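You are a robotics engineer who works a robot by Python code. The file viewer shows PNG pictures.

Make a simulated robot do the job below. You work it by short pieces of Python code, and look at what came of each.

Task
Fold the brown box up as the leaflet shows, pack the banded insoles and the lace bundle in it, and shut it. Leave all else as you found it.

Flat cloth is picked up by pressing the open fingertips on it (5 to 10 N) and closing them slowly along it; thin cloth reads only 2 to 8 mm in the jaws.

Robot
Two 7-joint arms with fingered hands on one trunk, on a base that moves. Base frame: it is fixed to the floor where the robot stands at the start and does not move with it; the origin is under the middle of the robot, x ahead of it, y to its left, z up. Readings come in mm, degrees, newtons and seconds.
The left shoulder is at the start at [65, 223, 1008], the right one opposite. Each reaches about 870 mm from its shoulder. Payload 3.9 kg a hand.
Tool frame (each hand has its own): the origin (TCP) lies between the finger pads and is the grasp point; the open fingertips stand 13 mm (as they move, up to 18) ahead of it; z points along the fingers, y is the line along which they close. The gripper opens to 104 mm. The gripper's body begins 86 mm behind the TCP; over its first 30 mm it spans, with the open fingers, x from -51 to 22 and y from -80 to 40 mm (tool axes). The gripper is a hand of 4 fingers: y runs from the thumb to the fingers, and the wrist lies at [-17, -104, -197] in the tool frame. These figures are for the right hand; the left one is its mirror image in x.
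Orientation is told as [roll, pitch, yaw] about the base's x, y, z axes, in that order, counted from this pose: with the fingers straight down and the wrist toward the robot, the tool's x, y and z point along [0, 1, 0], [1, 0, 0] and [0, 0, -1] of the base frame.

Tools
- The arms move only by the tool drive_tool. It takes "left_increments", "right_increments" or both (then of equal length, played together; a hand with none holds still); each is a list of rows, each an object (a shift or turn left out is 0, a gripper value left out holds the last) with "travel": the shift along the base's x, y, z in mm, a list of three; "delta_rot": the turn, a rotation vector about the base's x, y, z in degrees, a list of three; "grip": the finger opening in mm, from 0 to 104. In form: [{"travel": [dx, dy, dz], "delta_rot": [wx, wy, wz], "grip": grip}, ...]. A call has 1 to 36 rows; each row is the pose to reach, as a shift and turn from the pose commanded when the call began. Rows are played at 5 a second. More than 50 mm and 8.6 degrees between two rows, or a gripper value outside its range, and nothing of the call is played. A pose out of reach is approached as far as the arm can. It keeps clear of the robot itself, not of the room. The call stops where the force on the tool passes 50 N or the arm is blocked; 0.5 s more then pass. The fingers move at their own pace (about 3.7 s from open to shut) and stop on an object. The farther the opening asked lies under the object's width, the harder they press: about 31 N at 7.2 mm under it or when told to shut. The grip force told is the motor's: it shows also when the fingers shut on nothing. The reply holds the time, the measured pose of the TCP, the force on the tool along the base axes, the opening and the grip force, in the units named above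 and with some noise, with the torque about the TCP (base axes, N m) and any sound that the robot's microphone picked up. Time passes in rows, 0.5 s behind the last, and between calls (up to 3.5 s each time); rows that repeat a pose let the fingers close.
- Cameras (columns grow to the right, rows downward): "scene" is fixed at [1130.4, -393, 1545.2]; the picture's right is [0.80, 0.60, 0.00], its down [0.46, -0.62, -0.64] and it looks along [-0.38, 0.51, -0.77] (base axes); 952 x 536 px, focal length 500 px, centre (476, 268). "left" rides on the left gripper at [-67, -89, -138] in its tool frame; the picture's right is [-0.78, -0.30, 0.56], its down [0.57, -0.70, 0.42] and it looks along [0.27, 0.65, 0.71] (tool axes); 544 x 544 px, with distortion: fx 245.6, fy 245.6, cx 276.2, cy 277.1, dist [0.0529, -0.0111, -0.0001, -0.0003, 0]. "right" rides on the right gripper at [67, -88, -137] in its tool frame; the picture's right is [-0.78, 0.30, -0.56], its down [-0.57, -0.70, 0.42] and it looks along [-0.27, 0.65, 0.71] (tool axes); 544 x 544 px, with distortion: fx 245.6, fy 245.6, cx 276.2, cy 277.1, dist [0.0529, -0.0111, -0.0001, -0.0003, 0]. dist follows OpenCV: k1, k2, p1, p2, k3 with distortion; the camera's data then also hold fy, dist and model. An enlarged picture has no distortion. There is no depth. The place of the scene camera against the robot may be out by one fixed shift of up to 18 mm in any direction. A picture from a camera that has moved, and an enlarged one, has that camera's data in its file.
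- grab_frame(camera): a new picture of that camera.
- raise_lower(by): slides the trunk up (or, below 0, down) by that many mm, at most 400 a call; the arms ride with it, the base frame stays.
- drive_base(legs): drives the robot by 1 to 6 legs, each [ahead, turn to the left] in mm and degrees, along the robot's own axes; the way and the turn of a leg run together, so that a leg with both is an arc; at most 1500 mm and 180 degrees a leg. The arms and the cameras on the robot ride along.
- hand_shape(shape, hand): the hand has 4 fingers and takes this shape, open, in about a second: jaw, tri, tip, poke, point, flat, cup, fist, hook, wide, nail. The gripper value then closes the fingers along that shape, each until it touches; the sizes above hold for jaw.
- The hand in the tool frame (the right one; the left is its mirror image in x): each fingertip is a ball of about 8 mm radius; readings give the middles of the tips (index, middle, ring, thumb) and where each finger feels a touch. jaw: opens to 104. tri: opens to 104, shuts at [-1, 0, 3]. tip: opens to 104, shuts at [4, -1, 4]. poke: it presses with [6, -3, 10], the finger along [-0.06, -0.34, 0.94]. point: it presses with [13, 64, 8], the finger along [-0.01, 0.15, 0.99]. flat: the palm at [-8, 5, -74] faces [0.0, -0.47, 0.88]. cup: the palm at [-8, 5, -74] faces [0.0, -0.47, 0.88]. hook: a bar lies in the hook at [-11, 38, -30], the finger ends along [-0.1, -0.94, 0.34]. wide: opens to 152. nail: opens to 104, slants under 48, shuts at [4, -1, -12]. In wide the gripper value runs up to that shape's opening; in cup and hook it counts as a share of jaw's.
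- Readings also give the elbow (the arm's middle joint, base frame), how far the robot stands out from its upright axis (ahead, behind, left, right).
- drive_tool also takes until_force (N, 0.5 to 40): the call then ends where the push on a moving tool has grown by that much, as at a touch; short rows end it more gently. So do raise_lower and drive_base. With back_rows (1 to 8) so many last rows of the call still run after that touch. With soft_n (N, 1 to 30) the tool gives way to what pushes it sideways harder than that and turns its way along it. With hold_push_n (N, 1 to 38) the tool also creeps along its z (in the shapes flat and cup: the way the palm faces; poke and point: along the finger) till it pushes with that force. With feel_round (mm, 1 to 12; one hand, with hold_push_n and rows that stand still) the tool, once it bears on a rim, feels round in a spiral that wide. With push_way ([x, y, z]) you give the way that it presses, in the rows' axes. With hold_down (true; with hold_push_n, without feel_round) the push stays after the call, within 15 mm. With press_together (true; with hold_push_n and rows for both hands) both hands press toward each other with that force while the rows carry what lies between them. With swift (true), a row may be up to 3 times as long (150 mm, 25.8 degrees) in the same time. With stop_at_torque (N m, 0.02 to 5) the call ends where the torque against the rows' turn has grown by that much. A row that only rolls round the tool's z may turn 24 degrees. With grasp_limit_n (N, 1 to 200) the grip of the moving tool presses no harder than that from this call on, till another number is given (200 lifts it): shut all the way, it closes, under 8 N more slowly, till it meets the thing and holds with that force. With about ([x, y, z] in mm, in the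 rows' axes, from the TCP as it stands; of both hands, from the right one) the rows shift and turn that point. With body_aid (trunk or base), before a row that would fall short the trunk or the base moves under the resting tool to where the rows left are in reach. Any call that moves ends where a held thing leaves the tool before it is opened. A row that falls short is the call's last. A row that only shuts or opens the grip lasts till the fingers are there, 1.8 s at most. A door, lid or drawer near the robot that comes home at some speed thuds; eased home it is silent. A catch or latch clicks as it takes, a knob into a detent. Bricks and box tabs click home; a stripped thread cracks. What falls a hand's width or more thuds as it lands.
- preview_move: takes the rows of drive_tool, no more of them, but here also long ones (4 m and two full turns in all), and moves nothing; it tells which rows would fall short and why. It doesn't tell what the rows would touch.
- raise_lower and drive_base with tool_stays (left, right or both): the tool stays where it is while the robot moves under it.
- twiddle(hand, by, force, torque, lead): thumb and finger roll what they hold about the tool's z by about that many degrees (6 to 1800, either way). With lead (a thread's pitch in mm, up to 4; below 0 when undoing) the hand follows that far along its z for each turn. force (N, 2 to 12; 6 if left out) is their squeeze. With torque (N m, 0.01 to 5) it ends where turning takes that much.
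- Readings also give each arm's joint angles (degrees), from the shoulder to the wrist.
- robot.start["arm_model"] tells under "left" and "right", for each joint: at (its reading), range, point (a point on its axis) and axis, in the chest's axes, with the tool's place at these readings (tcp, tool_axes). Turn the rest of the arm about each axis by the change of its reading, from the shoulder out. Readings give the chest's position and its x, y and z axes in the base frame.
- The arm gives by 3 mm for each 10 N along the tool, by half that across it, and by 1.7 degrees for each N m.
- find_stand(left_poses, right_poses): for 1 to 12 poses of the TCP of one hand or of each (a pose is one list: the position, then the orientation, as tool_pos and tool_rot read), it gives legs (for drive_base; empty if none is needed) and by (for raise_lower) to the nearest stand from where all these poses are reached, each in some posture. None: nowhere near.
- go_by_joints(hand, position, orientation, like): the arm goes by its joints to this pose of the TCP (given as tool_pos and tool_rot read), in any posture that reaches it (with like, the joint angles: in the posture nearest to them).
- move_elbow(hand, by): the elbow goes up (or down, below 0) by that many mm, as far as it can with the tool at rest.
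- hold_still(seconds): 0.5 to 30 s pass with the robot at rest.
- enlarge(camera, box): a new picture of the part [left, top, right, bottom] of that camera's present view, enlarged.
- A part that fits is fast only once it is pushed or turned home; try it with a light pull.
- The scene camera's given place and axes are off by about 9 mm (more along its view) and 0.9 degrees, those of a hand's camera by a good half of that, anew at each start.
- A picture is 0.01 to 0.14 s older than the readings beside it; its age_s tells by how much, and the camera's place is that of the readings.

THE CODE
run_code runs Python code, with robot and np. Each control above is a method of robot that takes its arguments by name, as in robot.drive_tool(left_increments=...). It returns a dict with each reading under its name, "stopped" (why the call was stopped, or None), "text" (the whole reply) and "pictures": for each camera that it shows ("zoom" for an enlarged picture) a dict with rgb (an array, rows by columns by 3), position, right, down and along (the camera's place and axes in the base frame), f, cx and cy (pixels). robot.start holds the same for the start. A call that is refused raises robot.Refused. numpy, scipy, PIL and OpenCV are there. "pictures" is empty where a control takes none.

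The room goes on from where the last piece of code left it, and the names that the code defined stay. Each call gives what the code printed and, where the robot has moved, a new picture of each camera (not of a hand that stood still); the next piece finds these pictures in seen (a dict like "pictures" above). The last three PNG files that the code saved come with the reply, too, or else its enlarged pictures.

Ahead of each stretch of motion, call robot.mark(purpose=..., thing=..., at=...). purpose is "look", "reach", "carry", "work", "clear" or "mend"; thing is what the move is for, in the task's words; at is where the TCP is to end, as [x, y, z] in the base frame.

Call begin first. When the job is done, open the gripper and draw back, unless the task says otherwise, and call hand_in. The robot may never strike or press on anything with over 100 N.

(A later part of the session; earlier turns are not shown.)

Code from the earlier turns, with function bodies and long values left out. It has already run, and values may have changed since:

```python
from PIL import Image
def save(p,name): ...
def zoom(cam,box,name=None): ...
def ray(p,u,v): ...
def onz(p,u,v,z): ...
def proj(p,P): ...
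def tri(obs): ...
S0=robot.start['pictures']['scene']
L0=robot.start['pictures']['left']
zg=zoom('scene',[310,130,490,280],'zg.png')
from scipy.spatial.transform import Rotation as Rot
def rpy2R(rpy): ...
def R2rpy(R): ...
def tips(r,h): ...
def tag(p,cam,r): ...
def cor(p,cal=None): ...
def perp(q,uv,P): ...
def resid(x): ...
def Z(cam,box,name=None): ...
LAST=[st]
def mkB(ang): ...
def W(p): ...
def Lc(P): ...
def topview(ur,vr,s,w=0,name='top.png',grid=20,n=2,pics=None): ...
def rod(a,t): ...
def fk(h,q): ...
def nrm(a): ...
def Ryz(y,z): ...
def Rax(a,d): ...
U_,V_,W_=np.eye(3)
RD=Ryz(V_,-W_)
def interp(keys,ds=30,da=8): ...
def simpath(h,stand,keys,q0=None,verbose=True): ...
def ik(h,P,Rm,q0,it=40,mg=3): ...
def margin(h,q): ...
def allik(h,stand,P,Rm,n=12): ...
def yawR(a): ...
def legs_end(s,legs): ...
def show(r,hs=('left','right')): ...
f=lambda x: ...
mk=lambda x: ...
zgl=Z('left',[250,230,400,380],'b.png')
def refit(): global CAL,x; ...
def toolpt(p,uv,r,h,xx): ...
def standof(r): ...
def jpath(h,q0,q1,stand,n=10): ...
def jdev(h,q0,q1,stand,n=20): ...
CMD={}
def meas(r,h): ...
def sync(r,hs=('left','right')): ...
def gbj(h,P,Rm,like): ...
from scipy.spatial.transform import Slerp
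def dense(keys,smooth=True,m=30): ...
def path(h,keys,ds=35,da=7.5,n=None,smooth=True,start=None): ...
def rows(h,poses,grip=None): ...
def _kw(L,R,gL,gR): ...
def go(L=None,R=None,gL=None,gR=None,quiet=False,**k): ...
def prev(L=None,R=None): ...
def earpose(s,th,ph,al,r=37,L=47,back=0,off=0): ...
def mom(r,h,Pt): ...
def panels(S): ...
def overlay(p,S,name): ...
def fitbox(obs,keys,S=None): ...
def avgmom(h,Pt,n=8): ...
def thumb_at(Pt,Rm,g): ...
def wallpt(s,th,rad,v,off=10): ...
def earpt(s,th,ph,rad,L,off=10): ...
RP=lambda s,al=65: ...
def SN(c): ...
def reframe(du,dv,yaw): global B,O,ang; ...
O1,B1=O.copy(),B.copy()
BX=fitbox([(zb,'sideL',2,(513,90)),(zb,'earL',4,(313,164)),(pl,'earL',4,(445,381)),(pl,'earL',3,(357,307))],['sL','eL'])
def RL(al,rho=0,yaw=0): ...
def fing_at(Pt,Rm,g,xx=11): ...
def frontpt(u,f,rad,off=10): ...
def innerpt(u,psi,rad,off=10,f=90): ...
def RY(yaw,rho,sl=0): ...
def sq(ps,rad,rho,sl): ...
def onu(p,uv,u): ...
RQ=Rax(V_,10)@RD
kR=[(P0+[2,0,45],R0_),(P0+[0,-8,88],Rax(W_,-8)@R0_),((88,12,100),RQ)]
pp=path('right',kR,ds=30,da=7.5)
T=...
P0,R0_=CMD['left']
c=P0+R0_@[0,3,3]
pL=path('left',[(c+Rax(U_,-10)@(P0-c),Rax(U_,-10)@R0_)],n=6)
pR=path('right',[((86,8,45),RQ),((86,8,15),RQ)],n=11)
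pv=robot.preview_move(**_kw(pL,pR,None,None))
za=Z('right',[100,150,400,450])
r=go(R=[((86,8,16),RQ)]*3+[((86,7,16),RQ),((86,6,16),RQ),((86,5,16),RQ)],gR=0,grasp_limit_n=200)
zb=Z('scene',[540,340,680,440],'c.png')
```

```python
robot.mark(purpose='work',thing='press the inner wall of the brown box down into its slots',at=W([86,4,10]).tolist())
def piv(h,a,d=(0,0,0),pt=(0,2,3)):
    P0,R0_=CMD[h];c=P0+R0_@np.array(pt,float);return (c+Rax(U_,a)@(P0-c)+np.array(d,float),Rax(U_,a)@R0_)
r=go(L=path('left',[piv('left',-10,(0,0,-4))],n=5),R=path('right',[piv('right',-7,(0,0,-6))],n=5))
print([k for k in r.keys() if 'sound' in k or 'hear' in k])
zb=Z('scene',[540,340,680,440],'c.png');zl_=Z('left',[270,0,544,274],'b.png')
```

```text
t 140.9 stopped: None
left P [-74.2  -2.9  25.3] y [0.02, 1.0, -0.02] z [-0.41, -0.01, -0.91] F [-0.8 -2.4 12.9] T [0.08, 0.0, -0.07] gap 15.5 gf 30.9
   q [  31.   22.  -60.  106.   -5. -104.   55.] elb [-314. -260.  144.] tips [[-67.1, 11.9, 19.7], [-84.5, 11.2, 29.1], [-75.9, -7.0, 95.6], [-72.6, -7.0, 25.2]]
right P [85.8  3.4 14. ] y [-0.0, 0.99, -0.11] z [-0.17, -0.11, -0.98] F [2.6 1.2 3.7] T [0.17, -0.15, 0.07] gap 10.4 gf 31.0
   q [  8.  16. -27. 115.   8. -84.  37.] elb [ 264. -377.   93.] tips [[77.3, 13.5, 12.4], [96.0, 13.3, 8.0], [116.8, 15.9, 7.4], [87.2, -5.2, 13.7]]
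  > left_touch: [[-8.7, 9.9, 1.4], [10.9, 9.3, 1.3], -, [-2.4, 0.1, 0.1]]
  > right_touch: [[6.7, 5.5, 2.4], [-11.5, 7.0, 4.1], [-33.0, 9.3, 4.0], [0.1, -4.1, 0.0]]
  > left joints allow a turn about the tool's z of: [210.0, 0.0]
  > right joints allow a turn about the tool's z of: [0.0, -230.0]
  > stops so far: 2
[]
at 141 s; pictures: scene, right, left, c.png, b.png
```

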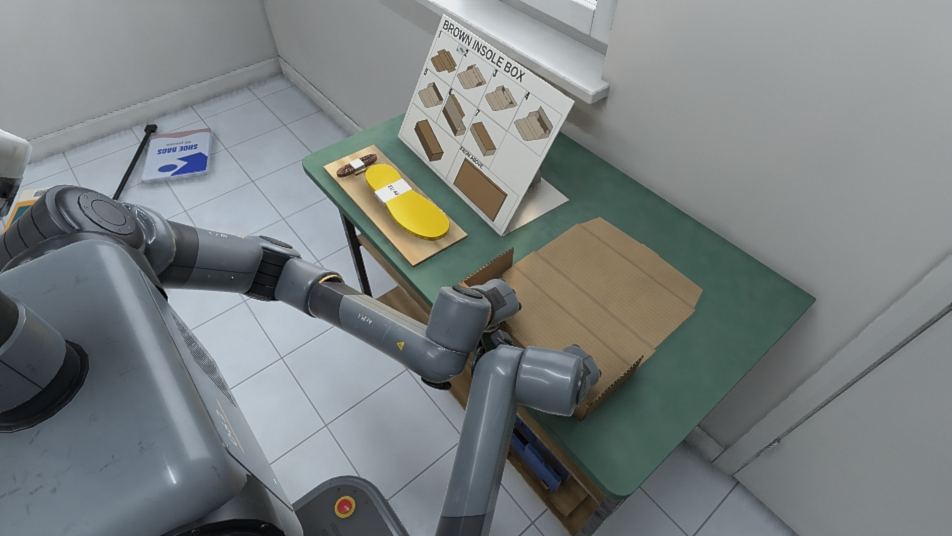

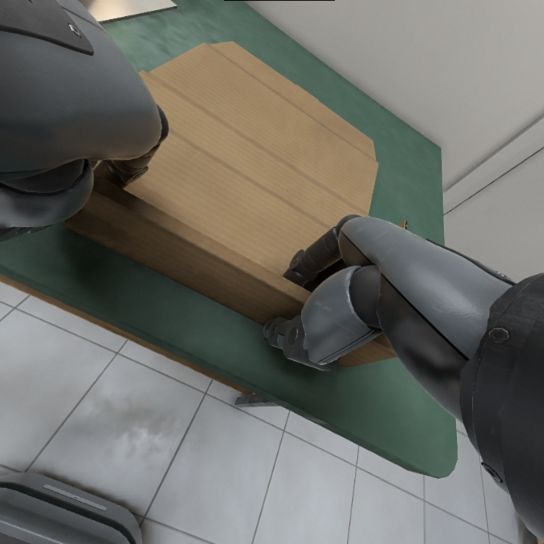

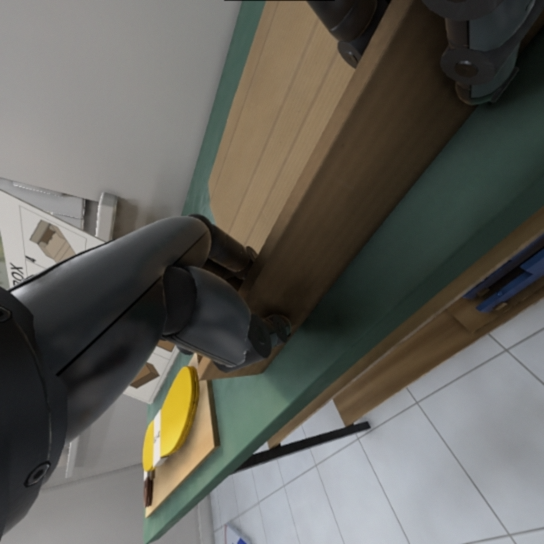

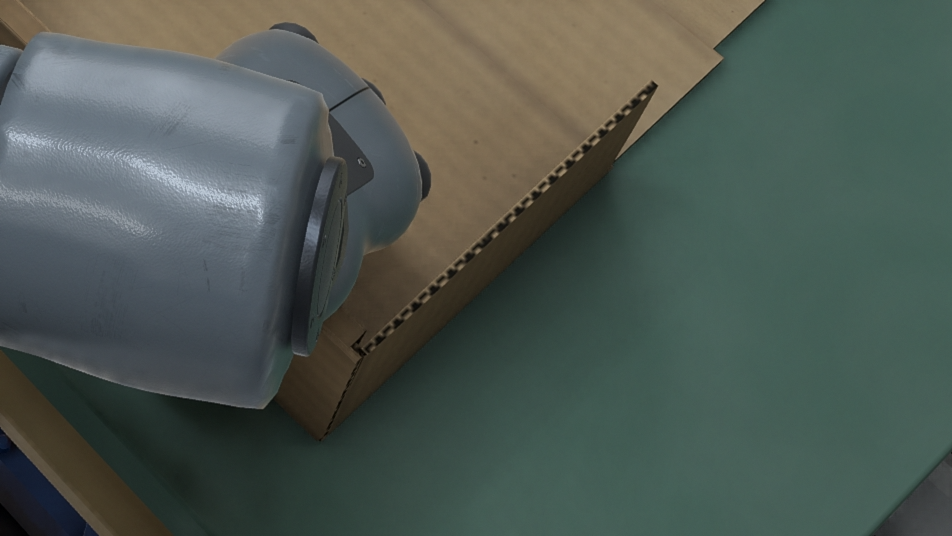

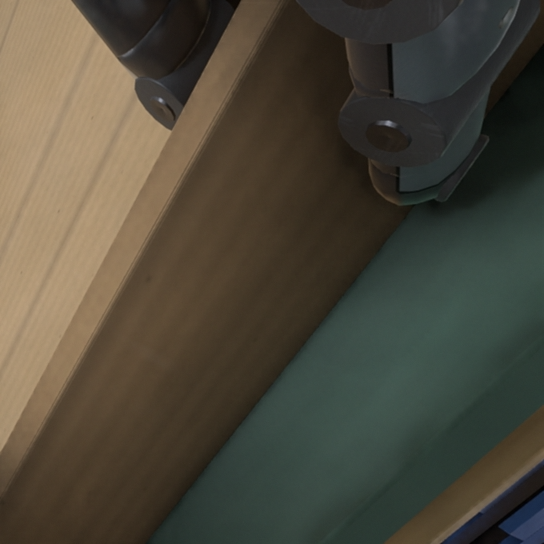

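```python
print(r['text'][-700:])
zb=Z('scene',[565,385,625,425],'c.png');za=Z('right',[345,315,415,385],'a.png');zl_=Z('left',[175,315,275,415],'b.png')
```

```text
ght_shape: jaw
right_fingertips: [[8.2, 10.2, 1.9], [-10.9, 10.5, 3.0], [-31.5, 13.1, -0.3], [-1.6, -8.5, 1.0]]
right_touch: [[6.7, 5.5, 2.4], [-11.5, 7.0, 4.1], [-33.0, 9.3, 4.0], [0.1, -4.1, 0.0]]
right_joint angles: [7.6, 15.5, -26.9, 115.3, 8.5, -83.6, 37.3]
right_elbow: [1114.5, -444.2, 856.3]
left joints allow a turn about the tool's z of: [210.0, 0.0]
right joints allow a turn about the tool's z of: [0.0, -230.0]
trunk travel left (down, up): [-586.0, 354.0]
robot x, y, heading: [803.4, -501.0, 75.1]
stands out: [573.0, 243.0, 355.0, 355.0]
chest position: [802.0, -504.0, 1134.8]
chest axes: [[0.2568, 0.9665, 0.0018], [-0.9665, 0.2568, 0.0002], [-0.0002, -0.0018, 1.0]]
stops so far: 2
at 141 s; pictures: c.png, a.png, b.png
```

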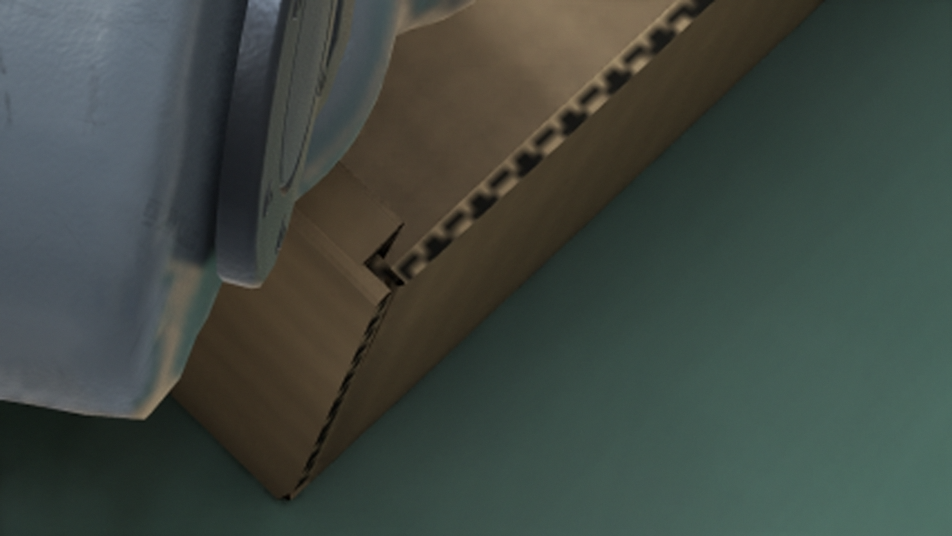

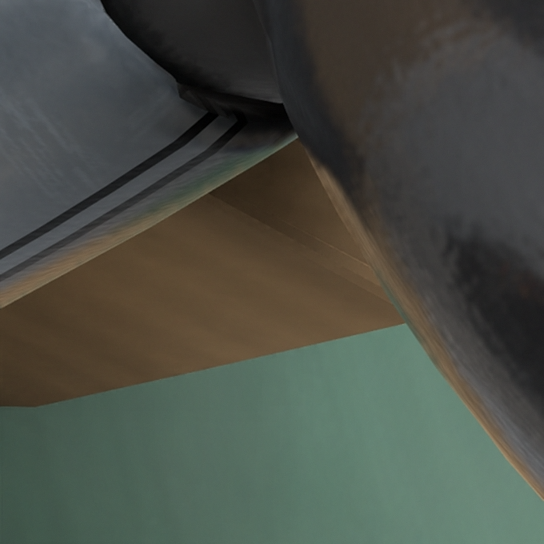

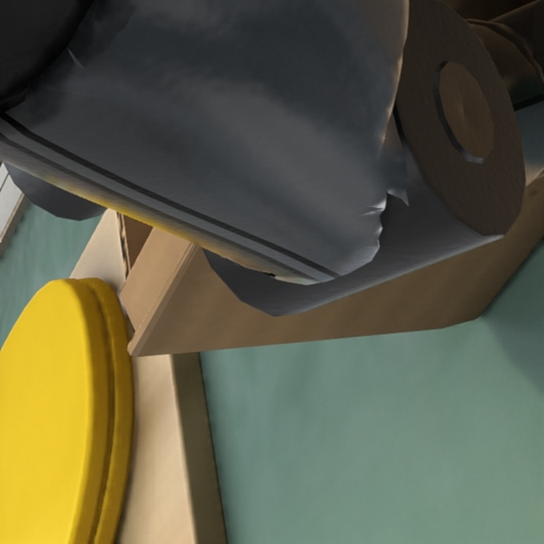

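```python
P0,R0_=CMD['left']
RT=RY(90,0,8)
pp=[(P0+[0,0,4],R0_),(P0+[-2,0,8],R0_)]
pp+=path('left',[((-104,0,46),RT)],n=6,start=pp[-1])
pv=robot.preview_move(**_kw(pp+[((-104,0,22),RT)],None,None,None));print(pv['text'])
if 'every row is in reach' in pv['text']:
    r=go(L=pp,gL=28);sync(r,('left',))
    za=Z('right',[0,60,220,280],'a.png');zb=Z('scene',[440,250,560,350],'c.png')
```

```text
every row is in reach
left fingertips at the last pose, as now bent (base frame): [[859.0, 21.0, 775.0], [841.0, 25.0, 779.0], [827.0, 10.0, 846.0], [849.0, 3.0, 779.0]]
t 143.5 stopped: None
left P [-105.2   -2.6   38.5] y [0.0, 1.0, -0.02] z [-0.14, -0.02, -0.99] F [-0.6 -0.2 -0.7] T [0.0, -0.01, 0.0] gap 28.9 gf 0.0
   q [ 22.  30. -49. 118.   2. -94.  56.] elb [-362. -304.  138.] tips [[-96.5, 19.2, 32.8], [-116.6, 18.6, 36.1], [-126.9, -9.1, 97.3], [-105.4, -25.6, 36.3]]
right P [85.   5.2 14. ] y [-0.0, 0.99, -0.12] z [-0.17, -0.12, -0.98] F [ 1.7 -0.2  7.3] T [0.05, 0.05, 0.07] gap 9.7 gf 31.6
   q [  8.  15. -27. 115.   9. -84.  37.] elb [ 263. -373.   92.] tips [[77.3, 15.3, 11.5], [95.6, 16.1, 8.8], [114.2, 16.7, 9.1], [85.0, -5.1, 14.1]]
  > right_touch: [[7.0, 4.6, 2.7], [-11.4, 6.4, 3.0], [-30.8, 5.8, 0.1], [0.2, -4.8, 0.5]]
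  > left joints allow a turn about the tool's z of: [250.0, -40.0]
  > stops so far: 2
at 143 s; pictures: scene, left, a.png, c.png
```

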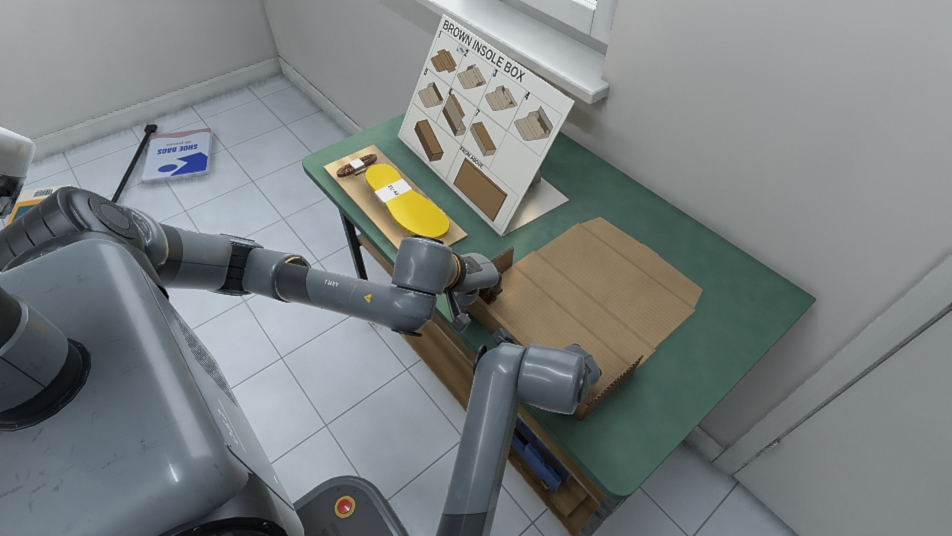

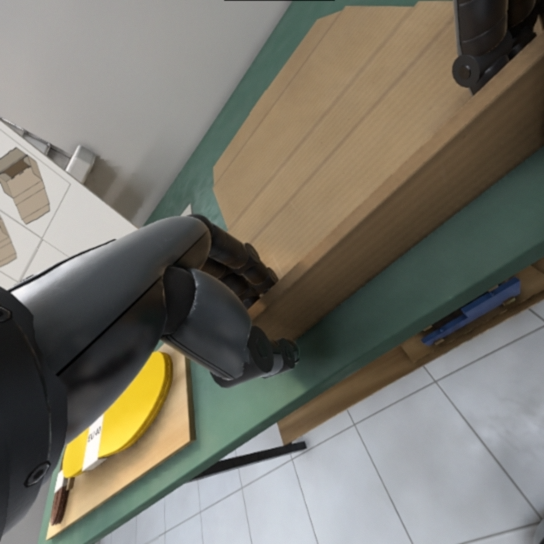

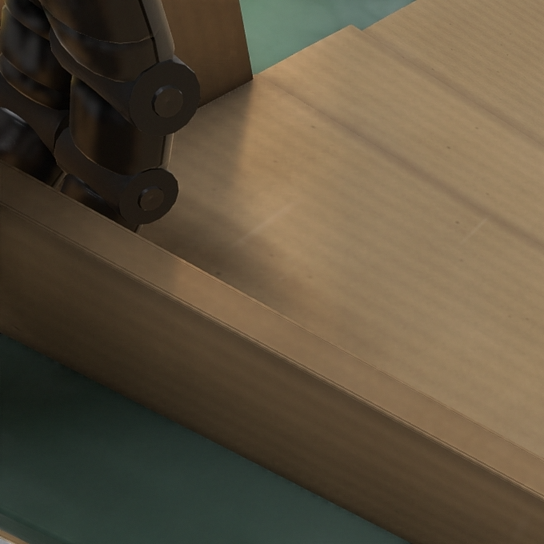

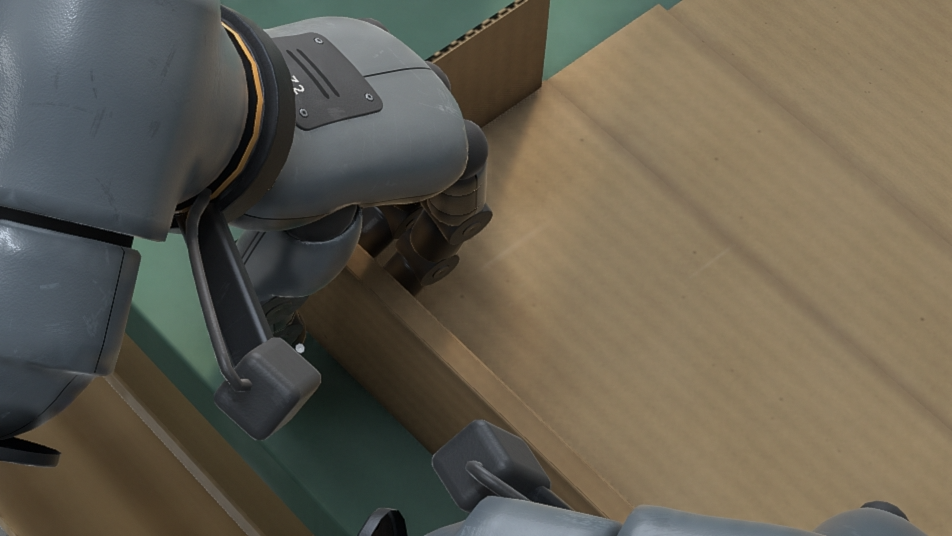

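```python
P0,R0_=CMD['left']
r=go(L=[(np.array([P0[0],-0.5,w]),R0_) for w in np.linspace(35,16,7)],until_force=30)
zb=Z('scene',[565,385,625,425],'c.png');za=Z('right',[0,60,220,280],'a.png')
```

```text
t 145.1 stopped: None
left P [-105.9    0.9   24. ] y [0.0, 1.0, -0.01] z [-0.15, -0.01, -0.99] F [-3.6  0.4 15.6] T [-0.01, 0.32, -0.01] gap 28.9 gf 0.0
   q [ 21.  30. -50. 116.   0. -91.  56.] elb [-362. -305.  138.] tips [[-97.2, 22.8, 18.4], [-117.2, 22.1, 21.9], [-127.4, -4.9, 85.8], [-106.1, -22.0, 21.5]]
right P [84.9  5.1 14.2] y [0.0, 0.99, -0.12] z [-0.18, -0.12, -0.98] F [1.3 0.1 4.2] T [0.05, 0.05, 0.1] gap 9.2 gf 30.6
   q [  8.  15. -27. 115.   8. -84.  38.] elb [ 262. -377.   93.] tips [[77.3, 15.3, 11.7], [95.6, 15.9, 8.9], [114.2, 16.4, 9.2], [84.5, -5.5, 13.4]]
  > left_touch: [-, -, [28.8, 3.0, -31.1], -]
  > right_touch: [[6.6, 5.0, 3.1], [-11.2, 5.4, 3.1], [-30.7, 6.1, -1.0], [0.3, -4.1, 0.8]]
  > left joints allow a turn about the tool's z of: [240.0, -40.0]
  > stops so far: 2
at 145 s; pictures: scene, left, c.png, a.png
```

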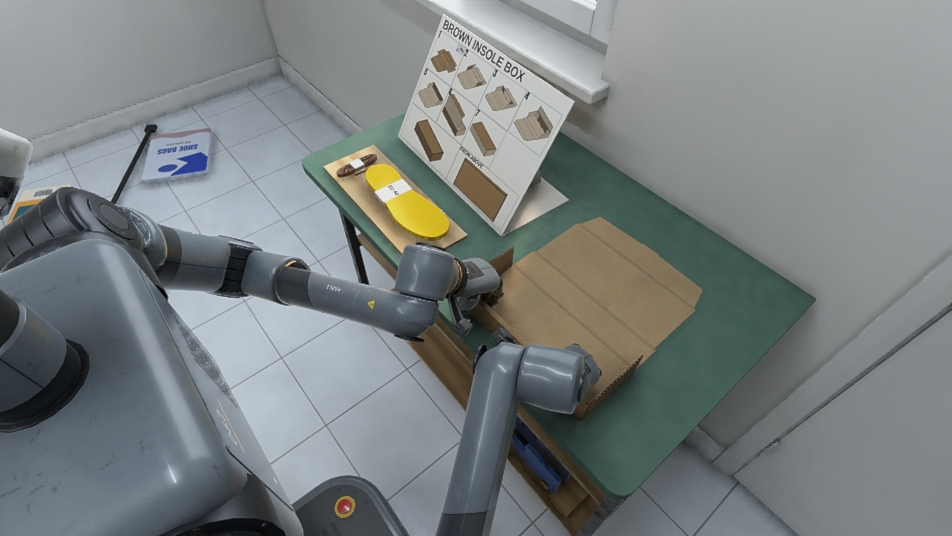

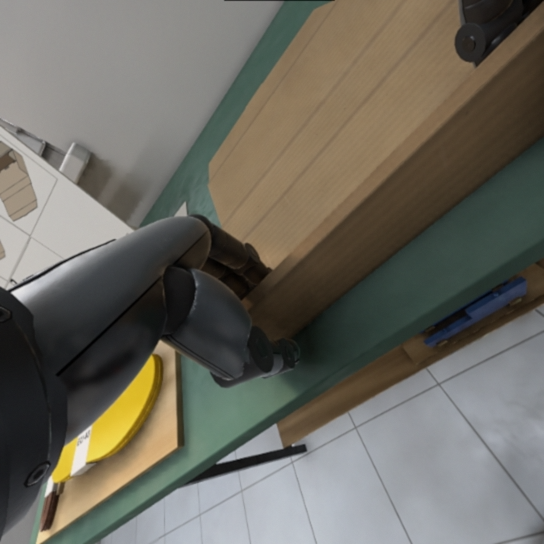

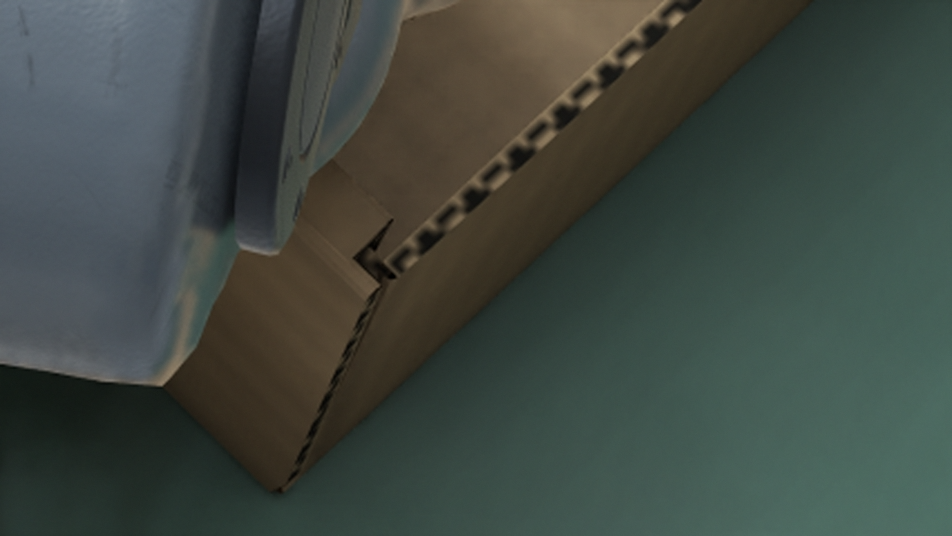

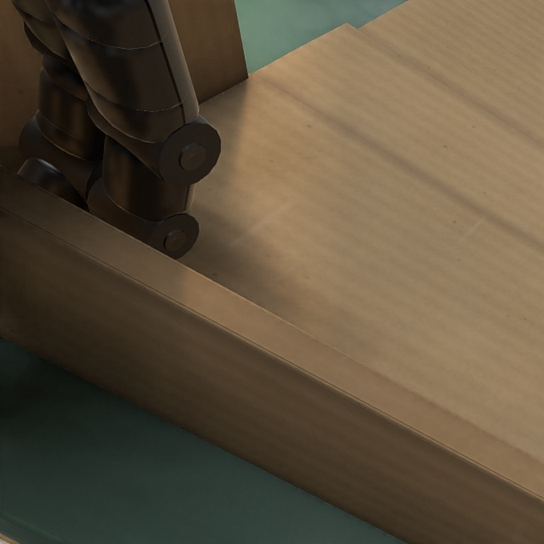

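```python
P0,R0_=CMD['left']
r=go(L=[(P0+[0,0,-d],R0_) for d in (2.5,5,7.5,10,11)],until_force=22)
zb=Z('scene',[565,385,625,425],'c.png');za=Z('right',[0,60,220,280],'a.png')
```

```text
t 146.6 stopped: None
left P [-104.5    0.8   23.9] y [0.0, 1.0, 0.01] z [-0.16, 0.01, -0.99] F [-4.9 -0.1 32.8] T [0.18, 0.65, 0.02] gap 28.9 gf 0.1
   q [ 21.  30. -50. 115.  -1. -91.  56.] elb [-357. -306.  135.] tips [[-95.9, 22.8, 18.6], [-115.9, 22.0, 22.2], [-125.1, -6.5, 84.1], [-104.6, -22.1, 21.1]]
right P [85.4  2.9 14.2] y [0.0, 0.99, -0.12] z [-0.17, -0.12, -0.98] F [2.4 1.3 2.3] T [0.04, 0.06, 0.05] gap 9.1 gf 31.5
   q [  8.  15. -27. 115.   8. -84.  38.] elb [ 264. -373.   93.] tips [[77.7, 13.1, 11.7], [96.1, 13.8, 9.0], [114.6, 14.3, 9.3], [85.6, -7.2, 14.8]]
  > left_touch: [-, -, [28.9, 4.1, -30.7], -]
  > right_touch: [[6.7, 5.1, 4.2], [-10.0, 5.2, 2.9], [-30.4, 7.0, 1.4], [0.1, -3.2, 1.2]]
  > left joints allow a turn about the tool's z of: [240.0, -40.0]
  > heard: click, click
  > stops so far: 2
at 147 s; pictures: scene, c.png, a.png
```

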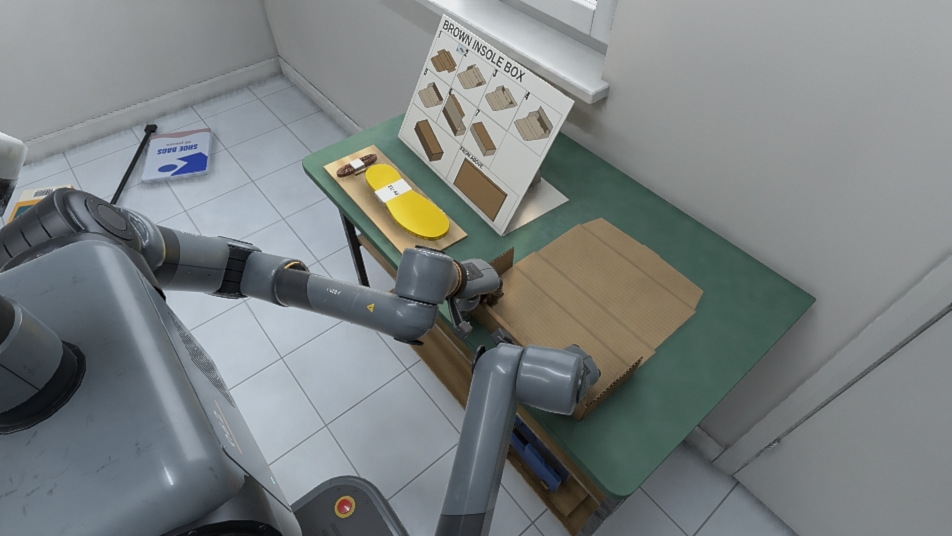

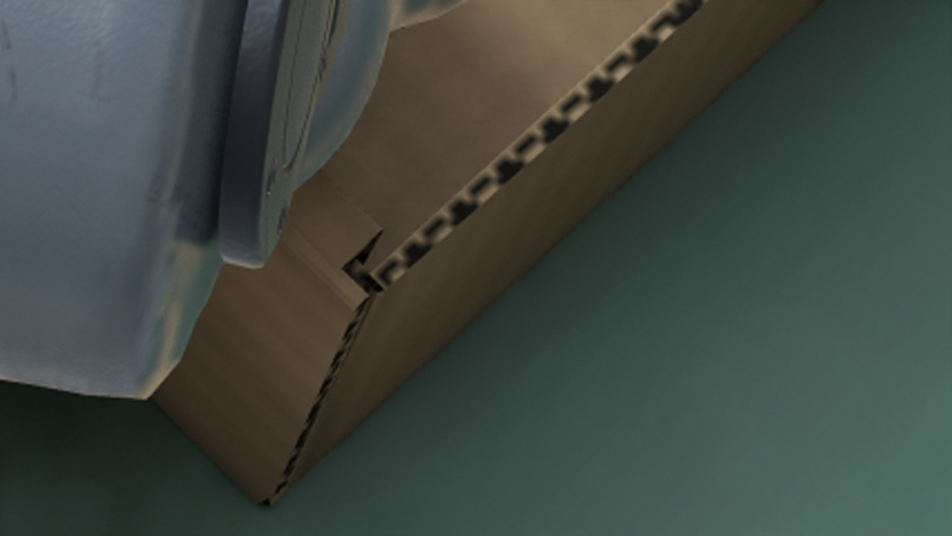

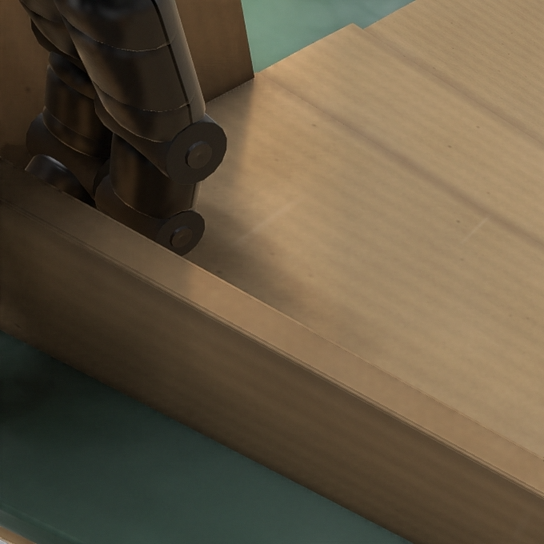

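```python
robot.mark(purpose='clear',thing='front wall of the brown box',at=W([150,60,110]).tolist())
P0,R0_=CMD['right']
RF=Ryz((0.17,0.82,-0.54),(-0.95,0,-0.3))
Rmid=Slerp([0,1],Rot.from_matrix([R0_,RF]))(0.4).as_matrix()
pp=[(P0+[0,0,2],R0_),(P0+[0,0,6],R0_)]
pp+=path('right',[(P0+[6,2,62],R0_),((175,70,125),Rmid)],start=pp[-1],ds=28,da=7)
pv=robot.preview_move(**_kw(None,pp,None,None));print(pv['text'])
r=go(R=pp,gR=104,quiet=True);show(r)
zb=Z('scene',[565,385,625,425],'c.png')
P0,R0_=CMD['left']
r=go(L=path('left',[(np.array([P0[0]+10,3,37]),R0_)],n=4));sync(r)
zb2=Z('scene',[565,385,625,425]);Image.fromarray(np.hstack([zb['rgb'][:,150:650],zb2['rgb'][:,150:650]])).save('c.png')
zb=Z('scene',[430,200,720,440]);BX.update(f=90,f1=85,f2=95,sL=90,sR=89);overlay(zb,BX,'b.png')
```

```text
every row is in reach
right fingertips at the last pose, as now bent (base frame): [[1133.0, 23.0, 886.0], [1148.0, 15.0, 877.0], [1164.0, 7.0, 869.0], [1133.0, 1.0, 889.0]]
t 149.1 stopped: None
left P [-105.4    0.2   24. ] y [0.0, 1.0, 0.01] z [-0.16, 0.01, -0.99] F [-3.6 -2.6 30. ] T [0.25, 0.63, 0.09] gap 28.9 gf 0.0
   q [ 21.  30. -51. 115.  -1. -91.  57.] elb [-359. -305.  133.] tips [[-96.9, 22.2, 18.7], [-116.9, 21.4, 22.4], [-126.6, -9.1, 81.8], [-105.6, -22.7, 21.1]]
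right P [175.8  67.7 127.7] y [0.14, 0.95, -0.27] z [-0.57, -0.15, -0.81] F [ 0.2  0.5 -0.8] T [0.03, 0.01, 0.03] gap 103.8 gf 0.0
   q [ 21.  16.   2. 110.  36. -97.  40.] elb [ 272. -303.  120.] tips [[172.6, 125.3, 115.8], [190.9, 121.5, 102.8], [211.9, 114.4, 93.8], [167.0, 10.8, 142.5]]
  > left_touch: [-, -, [29.9, 5.5, -29.9], -]
  > right joints allow a turn about the tool's z of: [150.0, -130.0]
  > stops so far: 2
t 151.1 stopped: None
left P [-96.9   2.6  37.5] y [0.01, 1.0, -0.02] z [-0.14, -0.02, -0.99] F [-0.3  0.3 -0.4] T [-0.04, -0.01, 0.02] gap 28.9 gf 0.0
   q [ 24.  29. -50. 116.   2. -94.  56.] elb [-351. -296.  132.] tips [[-88.0, 24.4, 31.7], [-108.1, 23.8, 35.0], [-118.6, -3.0, 95.2], [-97.2, -20.4, 35.3]]
right P [176.8  70.4 125. ] y [0.13, 0.95, -0.27] z [-0.57, -0.15, -0.81] F [ 0.1  0.3 -0.3] T [0.02, 0.0, -0.01] gap 103.8 gf 0.0
   q [ 21.  16.   2. 110.  36. -97.  40.] elb [ 273. -305.  122.] tips [[173.5, 128.0, 113.0], [191.8, 124.2, 100.0], [212.7, 117.1, 91.0], [168.1, 13.5, 139.9]]
  > left joints allow a turn about the tool's z of: [250.0, -50.0]
  > stops so far: 2
at 151 s; pictures: scene, right, left, c.png, b.png
```

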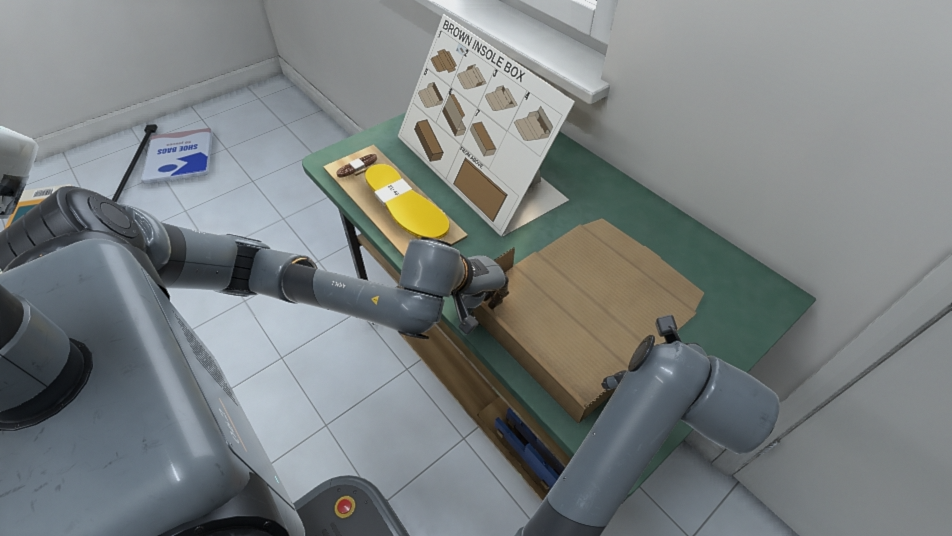

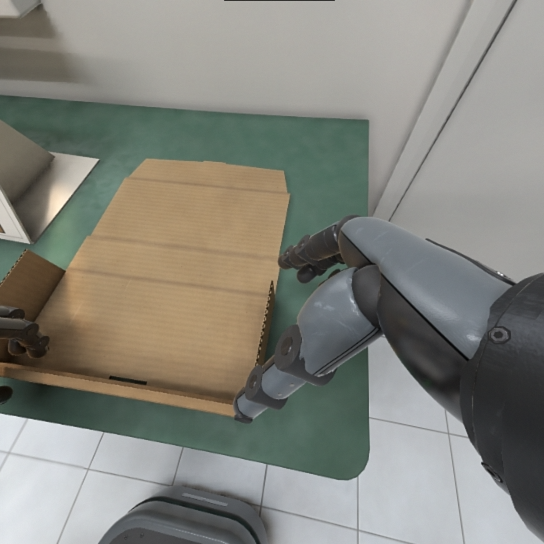

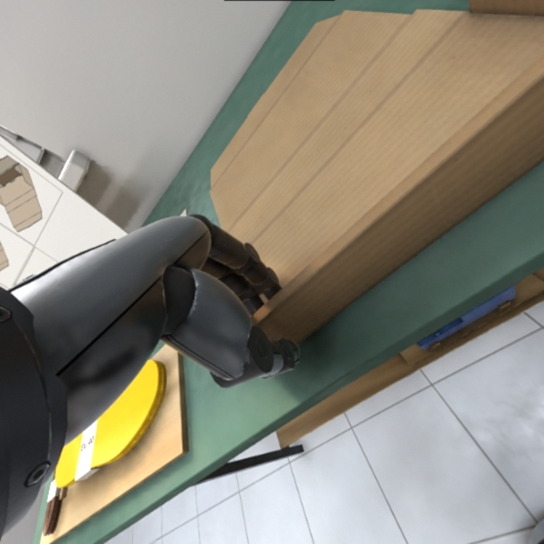

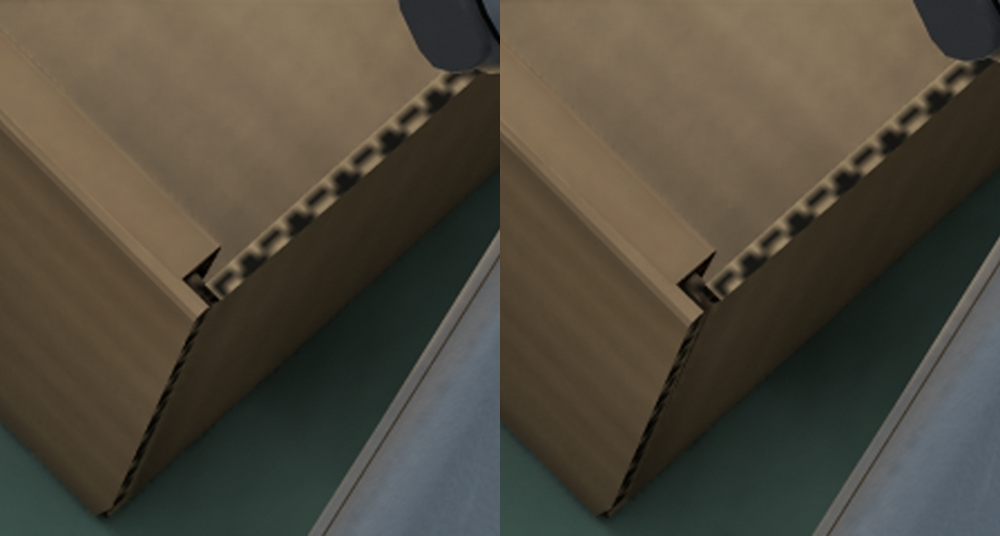

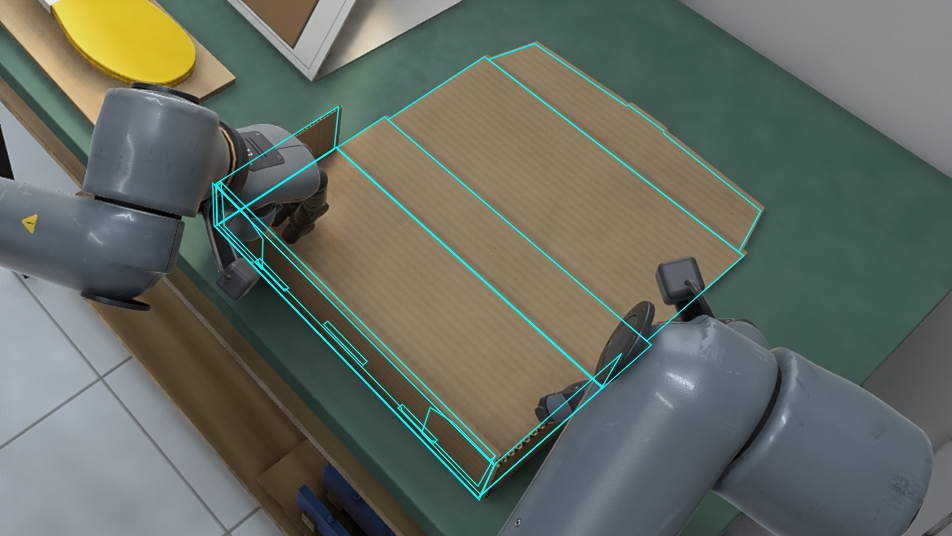

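```python
za=Z('right',[60,290,240,470],'a.png')
T=fitbox([(zb,'sideL',2,(340,106)),(zb,'tuck',7,(538,41)),(zb,'tuck',2,(764,207)),(zb,'lid',2,(747,252)),(zb,'back',3,(386,116)),(zb,'front',1,(480,496))],['du','dv','yaw'])
reframe(T['du'],T['dv'],T['yaw'])
print('table corner',Lc(O1+B1@[266,-32,0]),'leaflet',Lc(O1+B1@[-233,177,0]),Lc(O1+B1@[-223,370,0]))
zg2=Z('scene',[325,140,465,245],'b.png')
zg3=Z('left',[50,340,250,544],'c.png')
```

```text
{'du': -0.1, 'dv': 3.4, 'yaw': -0.0} res [ 1.1 -2.1 -1.4  0.6 -1.4  1.4 -1.3  1.3  0.7 -1.6  1.8  0.5]
table corner [276.3 -42.7   0. ] leaflet [-223.3  165.     0. ] [-213.7  358.1    0. ]
at 151 s; pictures: a.png, b.png, c.png
```

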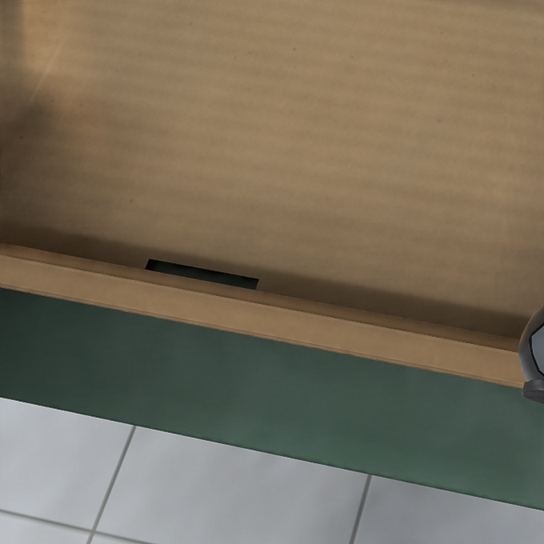

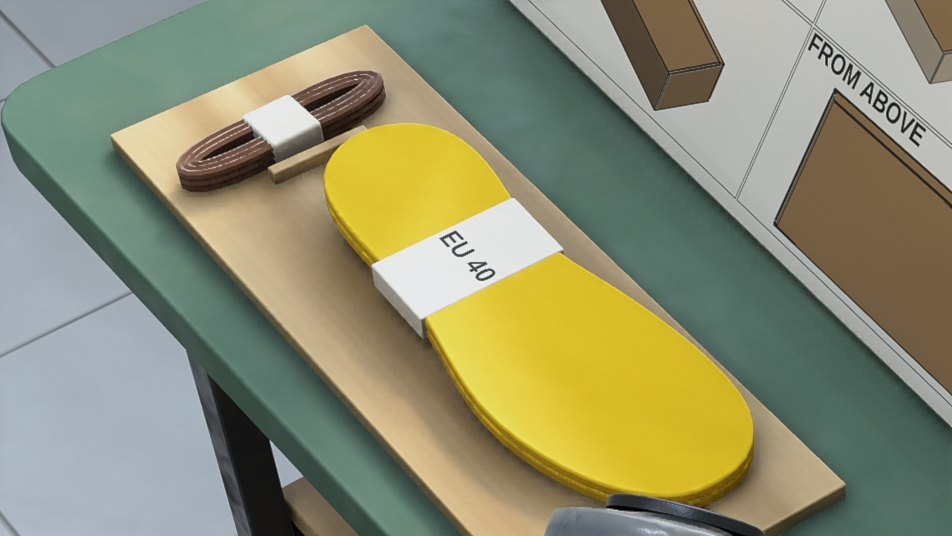

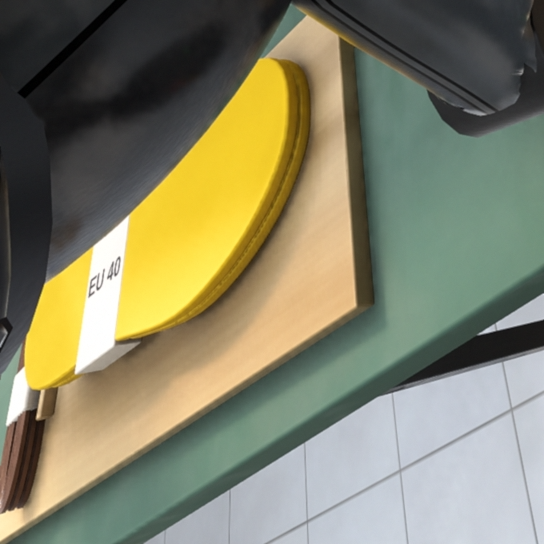

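```python
G={}
for k,o in dict(nl=[(zg2,371,264),(zgl,174,367),(zg3,75,374)],nr=[(zg2,417,322),(zgl,228,337),(zg3,116,345)],fr=[(zg2,563,249),(zgl,187,248)],fl=[(zg2,513,198),(zgl,137,277)],nrb=[(zg2,421,340),(zgl,237,345),(zg3,141,342)],
  lnl=[(zg2,243,115),(L0,501,291)],lnr=[(zg2,275,149),(L0,488,272)],lfr=[(zg2,320,124),(L0,463,279)],lfl=[(zg2,288,95),(L0,477,299)],board=[(zg,524,484),(zgl,527,246),(zg3,359,308)]).items():
    P,e=tri([(cor(p),u,v) for p,u,v in o]);G[k]=P;print(k,Lc(P),np.round(e,1))
wtop=np.mean([Lc(G[k])[2] for k in('nl','nr','fr','fl')])
_=topview((-660,-260),(-30,130),3.5,w=wtop,name='top.png',pics=[zg],grid=20)
stand=np.array(standof(r));print(stand)
def rf_at(Pt,Rm,g,xx=-11): return np.array(Pt,float)-Rm@np.array([xx,g/2+7.7,4.0]),Rm
RS=Ryz(V_,(-0.85,0,-0.53))
for d in (120,150):
    s2=stand+[0,d,0,0];print(d,proj(cor(S0),W([[199,-441+d,370],[110,-375+d,430],[-180,-375+d,430],[110,-375,430]])))
    simpath('right',s2,[rf_at((175,356,12),RF,104),rf_at((115,356,10),RF,104),rf_at((115,335,40),RS,104),((118,331,38),RS),((118,240,170),Rax(U_,45)@RS),((118,98,194),Rax(U_,90)@RS)],q0=r['right_joint angles'])
```

```text
nl [-479.3   21.2   26.1] [0.3 1.5 1.6]
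nr [-440.7   19.8   22.6] [0.8 1.4 0.7]
fr [-438.3   91.4   24.1] [0.3 0.3]
fl [-477.2   92.7   26.7] [0.6 0.6]
nrb [-441.1   19.3   11.6] [0.2 0.2 0.4]
lnl [-608.8   32.9   18.6] [0.3 0.3]
lnr [-581.5   32.3   16.8] [0.4 0.4]
lfr [-581.3   56.8   18.8] [0.3 0.3]
lfl [-609.6   56.3   17.8] [0.1 0.1]
board [-272.1  -23.4    3.4] [1.1 0.9 2. ]
[ -25.1 -512.1  369.9   89.3]
120 [[401.6 541.6]
 [400.2 360.7]
 [243.4 166.1]
 [247.6 463.1]]
r [166. 313.  54.] q [ 34.  18.   5.  66.  62. -70.  48.] err 0 0 max 0 elb [ 274. -128.  163.] wr [340. 218. 157.]
r [106. 313.  52.] q [ 33.  14.  -0.  70.  58. -66.  54.] err 0 0 max 0 elb [ 254. -133.  152.] wr [280. 218. 155.]
r [113. 275.  51.] q [ 22.  18.  -3.  84.  66. -56.  19.] err 0 0 max 0 elb [ 278. -181.  127.] wr [288. 171. 141.]
r [118. 331.  38.] q [ 35.  18.  -3.  62.  72. -54.   9.] err 0 0 max 0 elb [ 267. -123.  165.] wr [294. 227. 128.]
r [118. 240. 170.] q [ 10.  14.   6. 104.  89. -45. -25.] err 0 0 max 0 elb [ 269. -244.   99.] wr [294. 103. 160.]
r [118.  98. 194.] q [ -7.  -1.  18. 111. 126. -72. -85.] err 0 0 max 0 elb [ 203. -332.   80.] wr [294.   8.  90.]
150 [[435.8 512.6]
 [432.4 339.1]
 [270.7 154.7]
 [247.6 463.1]]
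r [166. 313.  54.] q [ 27.  18.   5.  77.  62. -71.  52.] err 0 0 max 0 elb [ 280. -129.  141.] wr [340. 218. 157.]
r [106. 313.  52.] q [ 26.  15.  -2.  80.  58. -67.  58.] err 0 0 max 0 elb [ 262. -133.  133.] wr [280. 218. 155.]
r [113. 275.  51.] q [ 16.  19.  -4.  92.  65. -56.  22.] err 0 0 max 0 elb [ 288. -181.  116.] wr [288. 171. 141.]
r [118. 331.  38.] q [ 28.  19.  -4.  74.  70. -54.  14.] err 0 0 max 0 elb [ 279. -125.  144.] wr [294. 227. 128.]
r [118. 240. 170.] q [  4.  15.   5. 111.  89. -44. -24.] err 0 0 max 0 elb [ 276. -244.   94.] wr [294. 103. 160.]
r [118.  98. 194.] q [-12.  -1.  17. 116. 127. -73. -85.] err 0 0 max 0 elb [ 201. -331.   81.] wr [294.   8.  90.]
at 151 s; pictures: top.png
```

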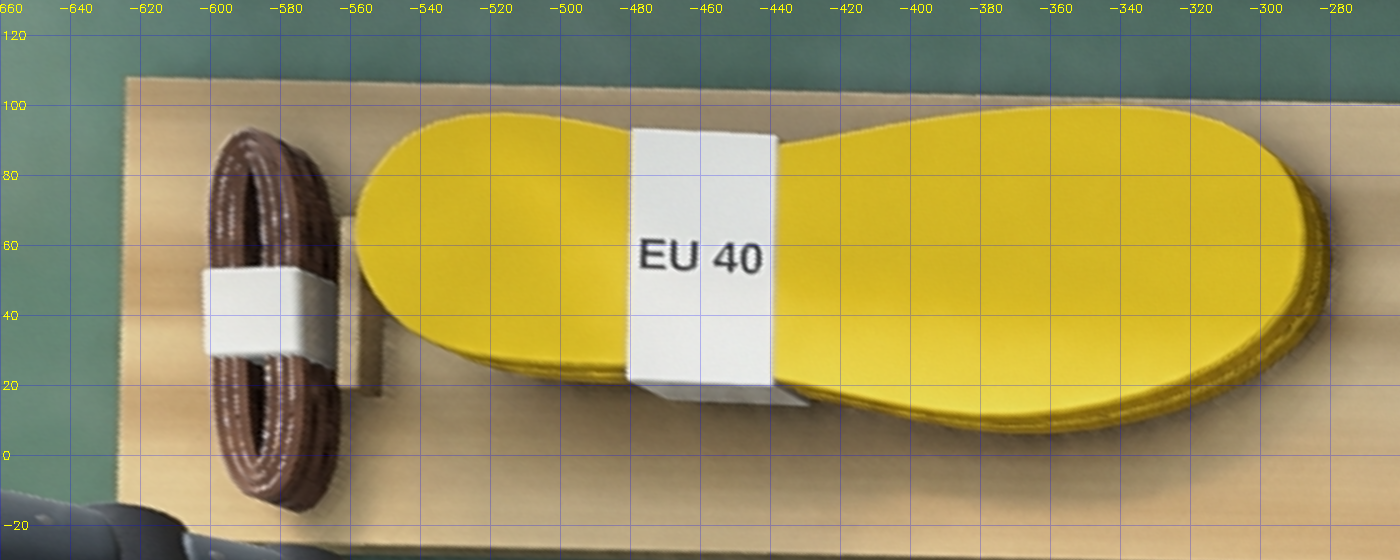

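```python
robot.mark(purpose='reach',thing='tuck flap of the brown box',at=W(rf_at((115,356,10),RF,104)[0]).tolist())
r=robot.drive_base(legs=[[120,0]],tool_stays='left');show(r);sync(r)
r=robot.hand_shape(shape='tri',hand='right');LAST[0]=r
def about(pose,pt,axis,a,d=(0,0,0)):
    pt=np.array(pt,float);return pt+Rax(axis,a)@(np.array(pose[0])-pt)+np.array(d,float),Rax(axis,a)@pose[1]
gp=(np.array([-92,1.5,36]),RY(90,0,8))
pL=path('left',[gp],n=2)+[gp]*4+[about(gp,(0,-3,-3),U_,a,(0,0,-2.5)) for a in (1,3,5.5,8,10.5,12.5,13.5)]
pR=path('right',[rf_at((185,335,50),RF,104),rf_at((172,356,16),RF,104)],n=len(pL))
pv=robot.preview_move(**_kw(pL,pR,None,None));print(pv['text'])
if 'every row is in reach' in pv['text'] and not r['stopped']:
    robot.mark(purpose='work',thing='tip the brown box to get under its tuck flap',at=W(pL[-1][0]).tolist())
    r=go(L=pL,R=pR,gL=0,gR=104,grasp_limit_n=25)
pr=SN('right');T=dict(BX,tilt=9);overlay(pr,T,'a.png');zb=Z('scene',[430,170,750,440]);overlay(zb,T,'b.png')
```

```text
t 154.4 stopped: None
left P [-94.1   0.3  37.3] y [0.01, 1.0, -0.02] z [-0.14, -0.02, -0.99] F [0.7 0.2 0.7] T [-0.0, 0.05, -0.01] gap 28.9 gf 0.0
   q [  11.   33.  -59.  134.  -10. -101.   62.] elb [-378. -248.  123.] tips [[-85.2, 22.1, 31.5], [-105.3, 21.6, 34.8], [-115.8, -5.2, 95.0], [-94.4, -22.6, 35.1]]
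right P [177.2 186.5 124.5] y [0.13, 0.95, -0.27] z [-0.57, -0.15, -0.81] F [-0.5  0.5  0.3] T [0.05, -0.02, -0.02] gap 103.8 gf 0.0
   q [ 21.  16.   2. 110.  36. -97.  40.] elb [ 273. -187.  122.] tips [[174.0, 244.1, 112.5], [192.2, 240.3, 99.5], [213.2, 233.2, 90.5], [168.5, 129.6, 139.4]]
  > stops so far: 2
every row is in reach
left fingertips at the last pose, as now bent (base frame): [[874.0, 23.0, 797.0], [854.0, 27.0, 800.0], [834.0, -11.0, 852.0], [854.0, -18.0, 789.0]]
right fingertips at the last pose, as now bent (base frame): [[1204.0, 304.0, 798.0], [1207.0, 292.0, 778.0], [1234.0, 217.0, 816.0], [1164.0, 207.0, 853.0]]
t 159.0 stopped: None
left P [-92.3  -8.8  35. ] y [0.0, 0.97, 0.23] z [-0.14, 0.23, -0.96] F [-0.7  1.   5.2] T [-0.08, 0.06, -0.07] gap 3.9 gf 25.0
   q [  7.  38. -69. 134. -31. -93.  71.] elb [-404. -273.  128.] tips [[-84.7, 1.0, 32.6], [-103.7, 0.7, 36.0], [-113.9, -29.9, 99.4], [-93.7, -18.8, 30.7]]
right P [163.6 312.2  56.9] y [0.17, 0.82, -0.54] z [-0.95, 0.0, -0.3] F [ 0.8 -0.4 -0.8] T [-0.0, 0.01, 0.01] gap 103.6 gf 0.1
   q [ 35.  12.  13.  66.  54. -74.  46.] elb [ 250. -126.  160.] tips [[167.8, 366.4, 34.0], [173.2, 355.5, 14.7], [221.4, 289.0, 53.9], [152.0, 263.2, 88.4]]
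  > left_touch: [[-8.7, 4.7, 2.8], [10.8, 4.8, 4.1], -, [0.4, -4.6, 2.4]]
  > left joints allow a turn about the tool's z of: [330.0, -70.0]
  > right joints allow a turn about the tool's z of: [50.0, -50.0]
  > stops so far: 2
at 159 s; pictures: scene, right, left, a.png, b.png
```

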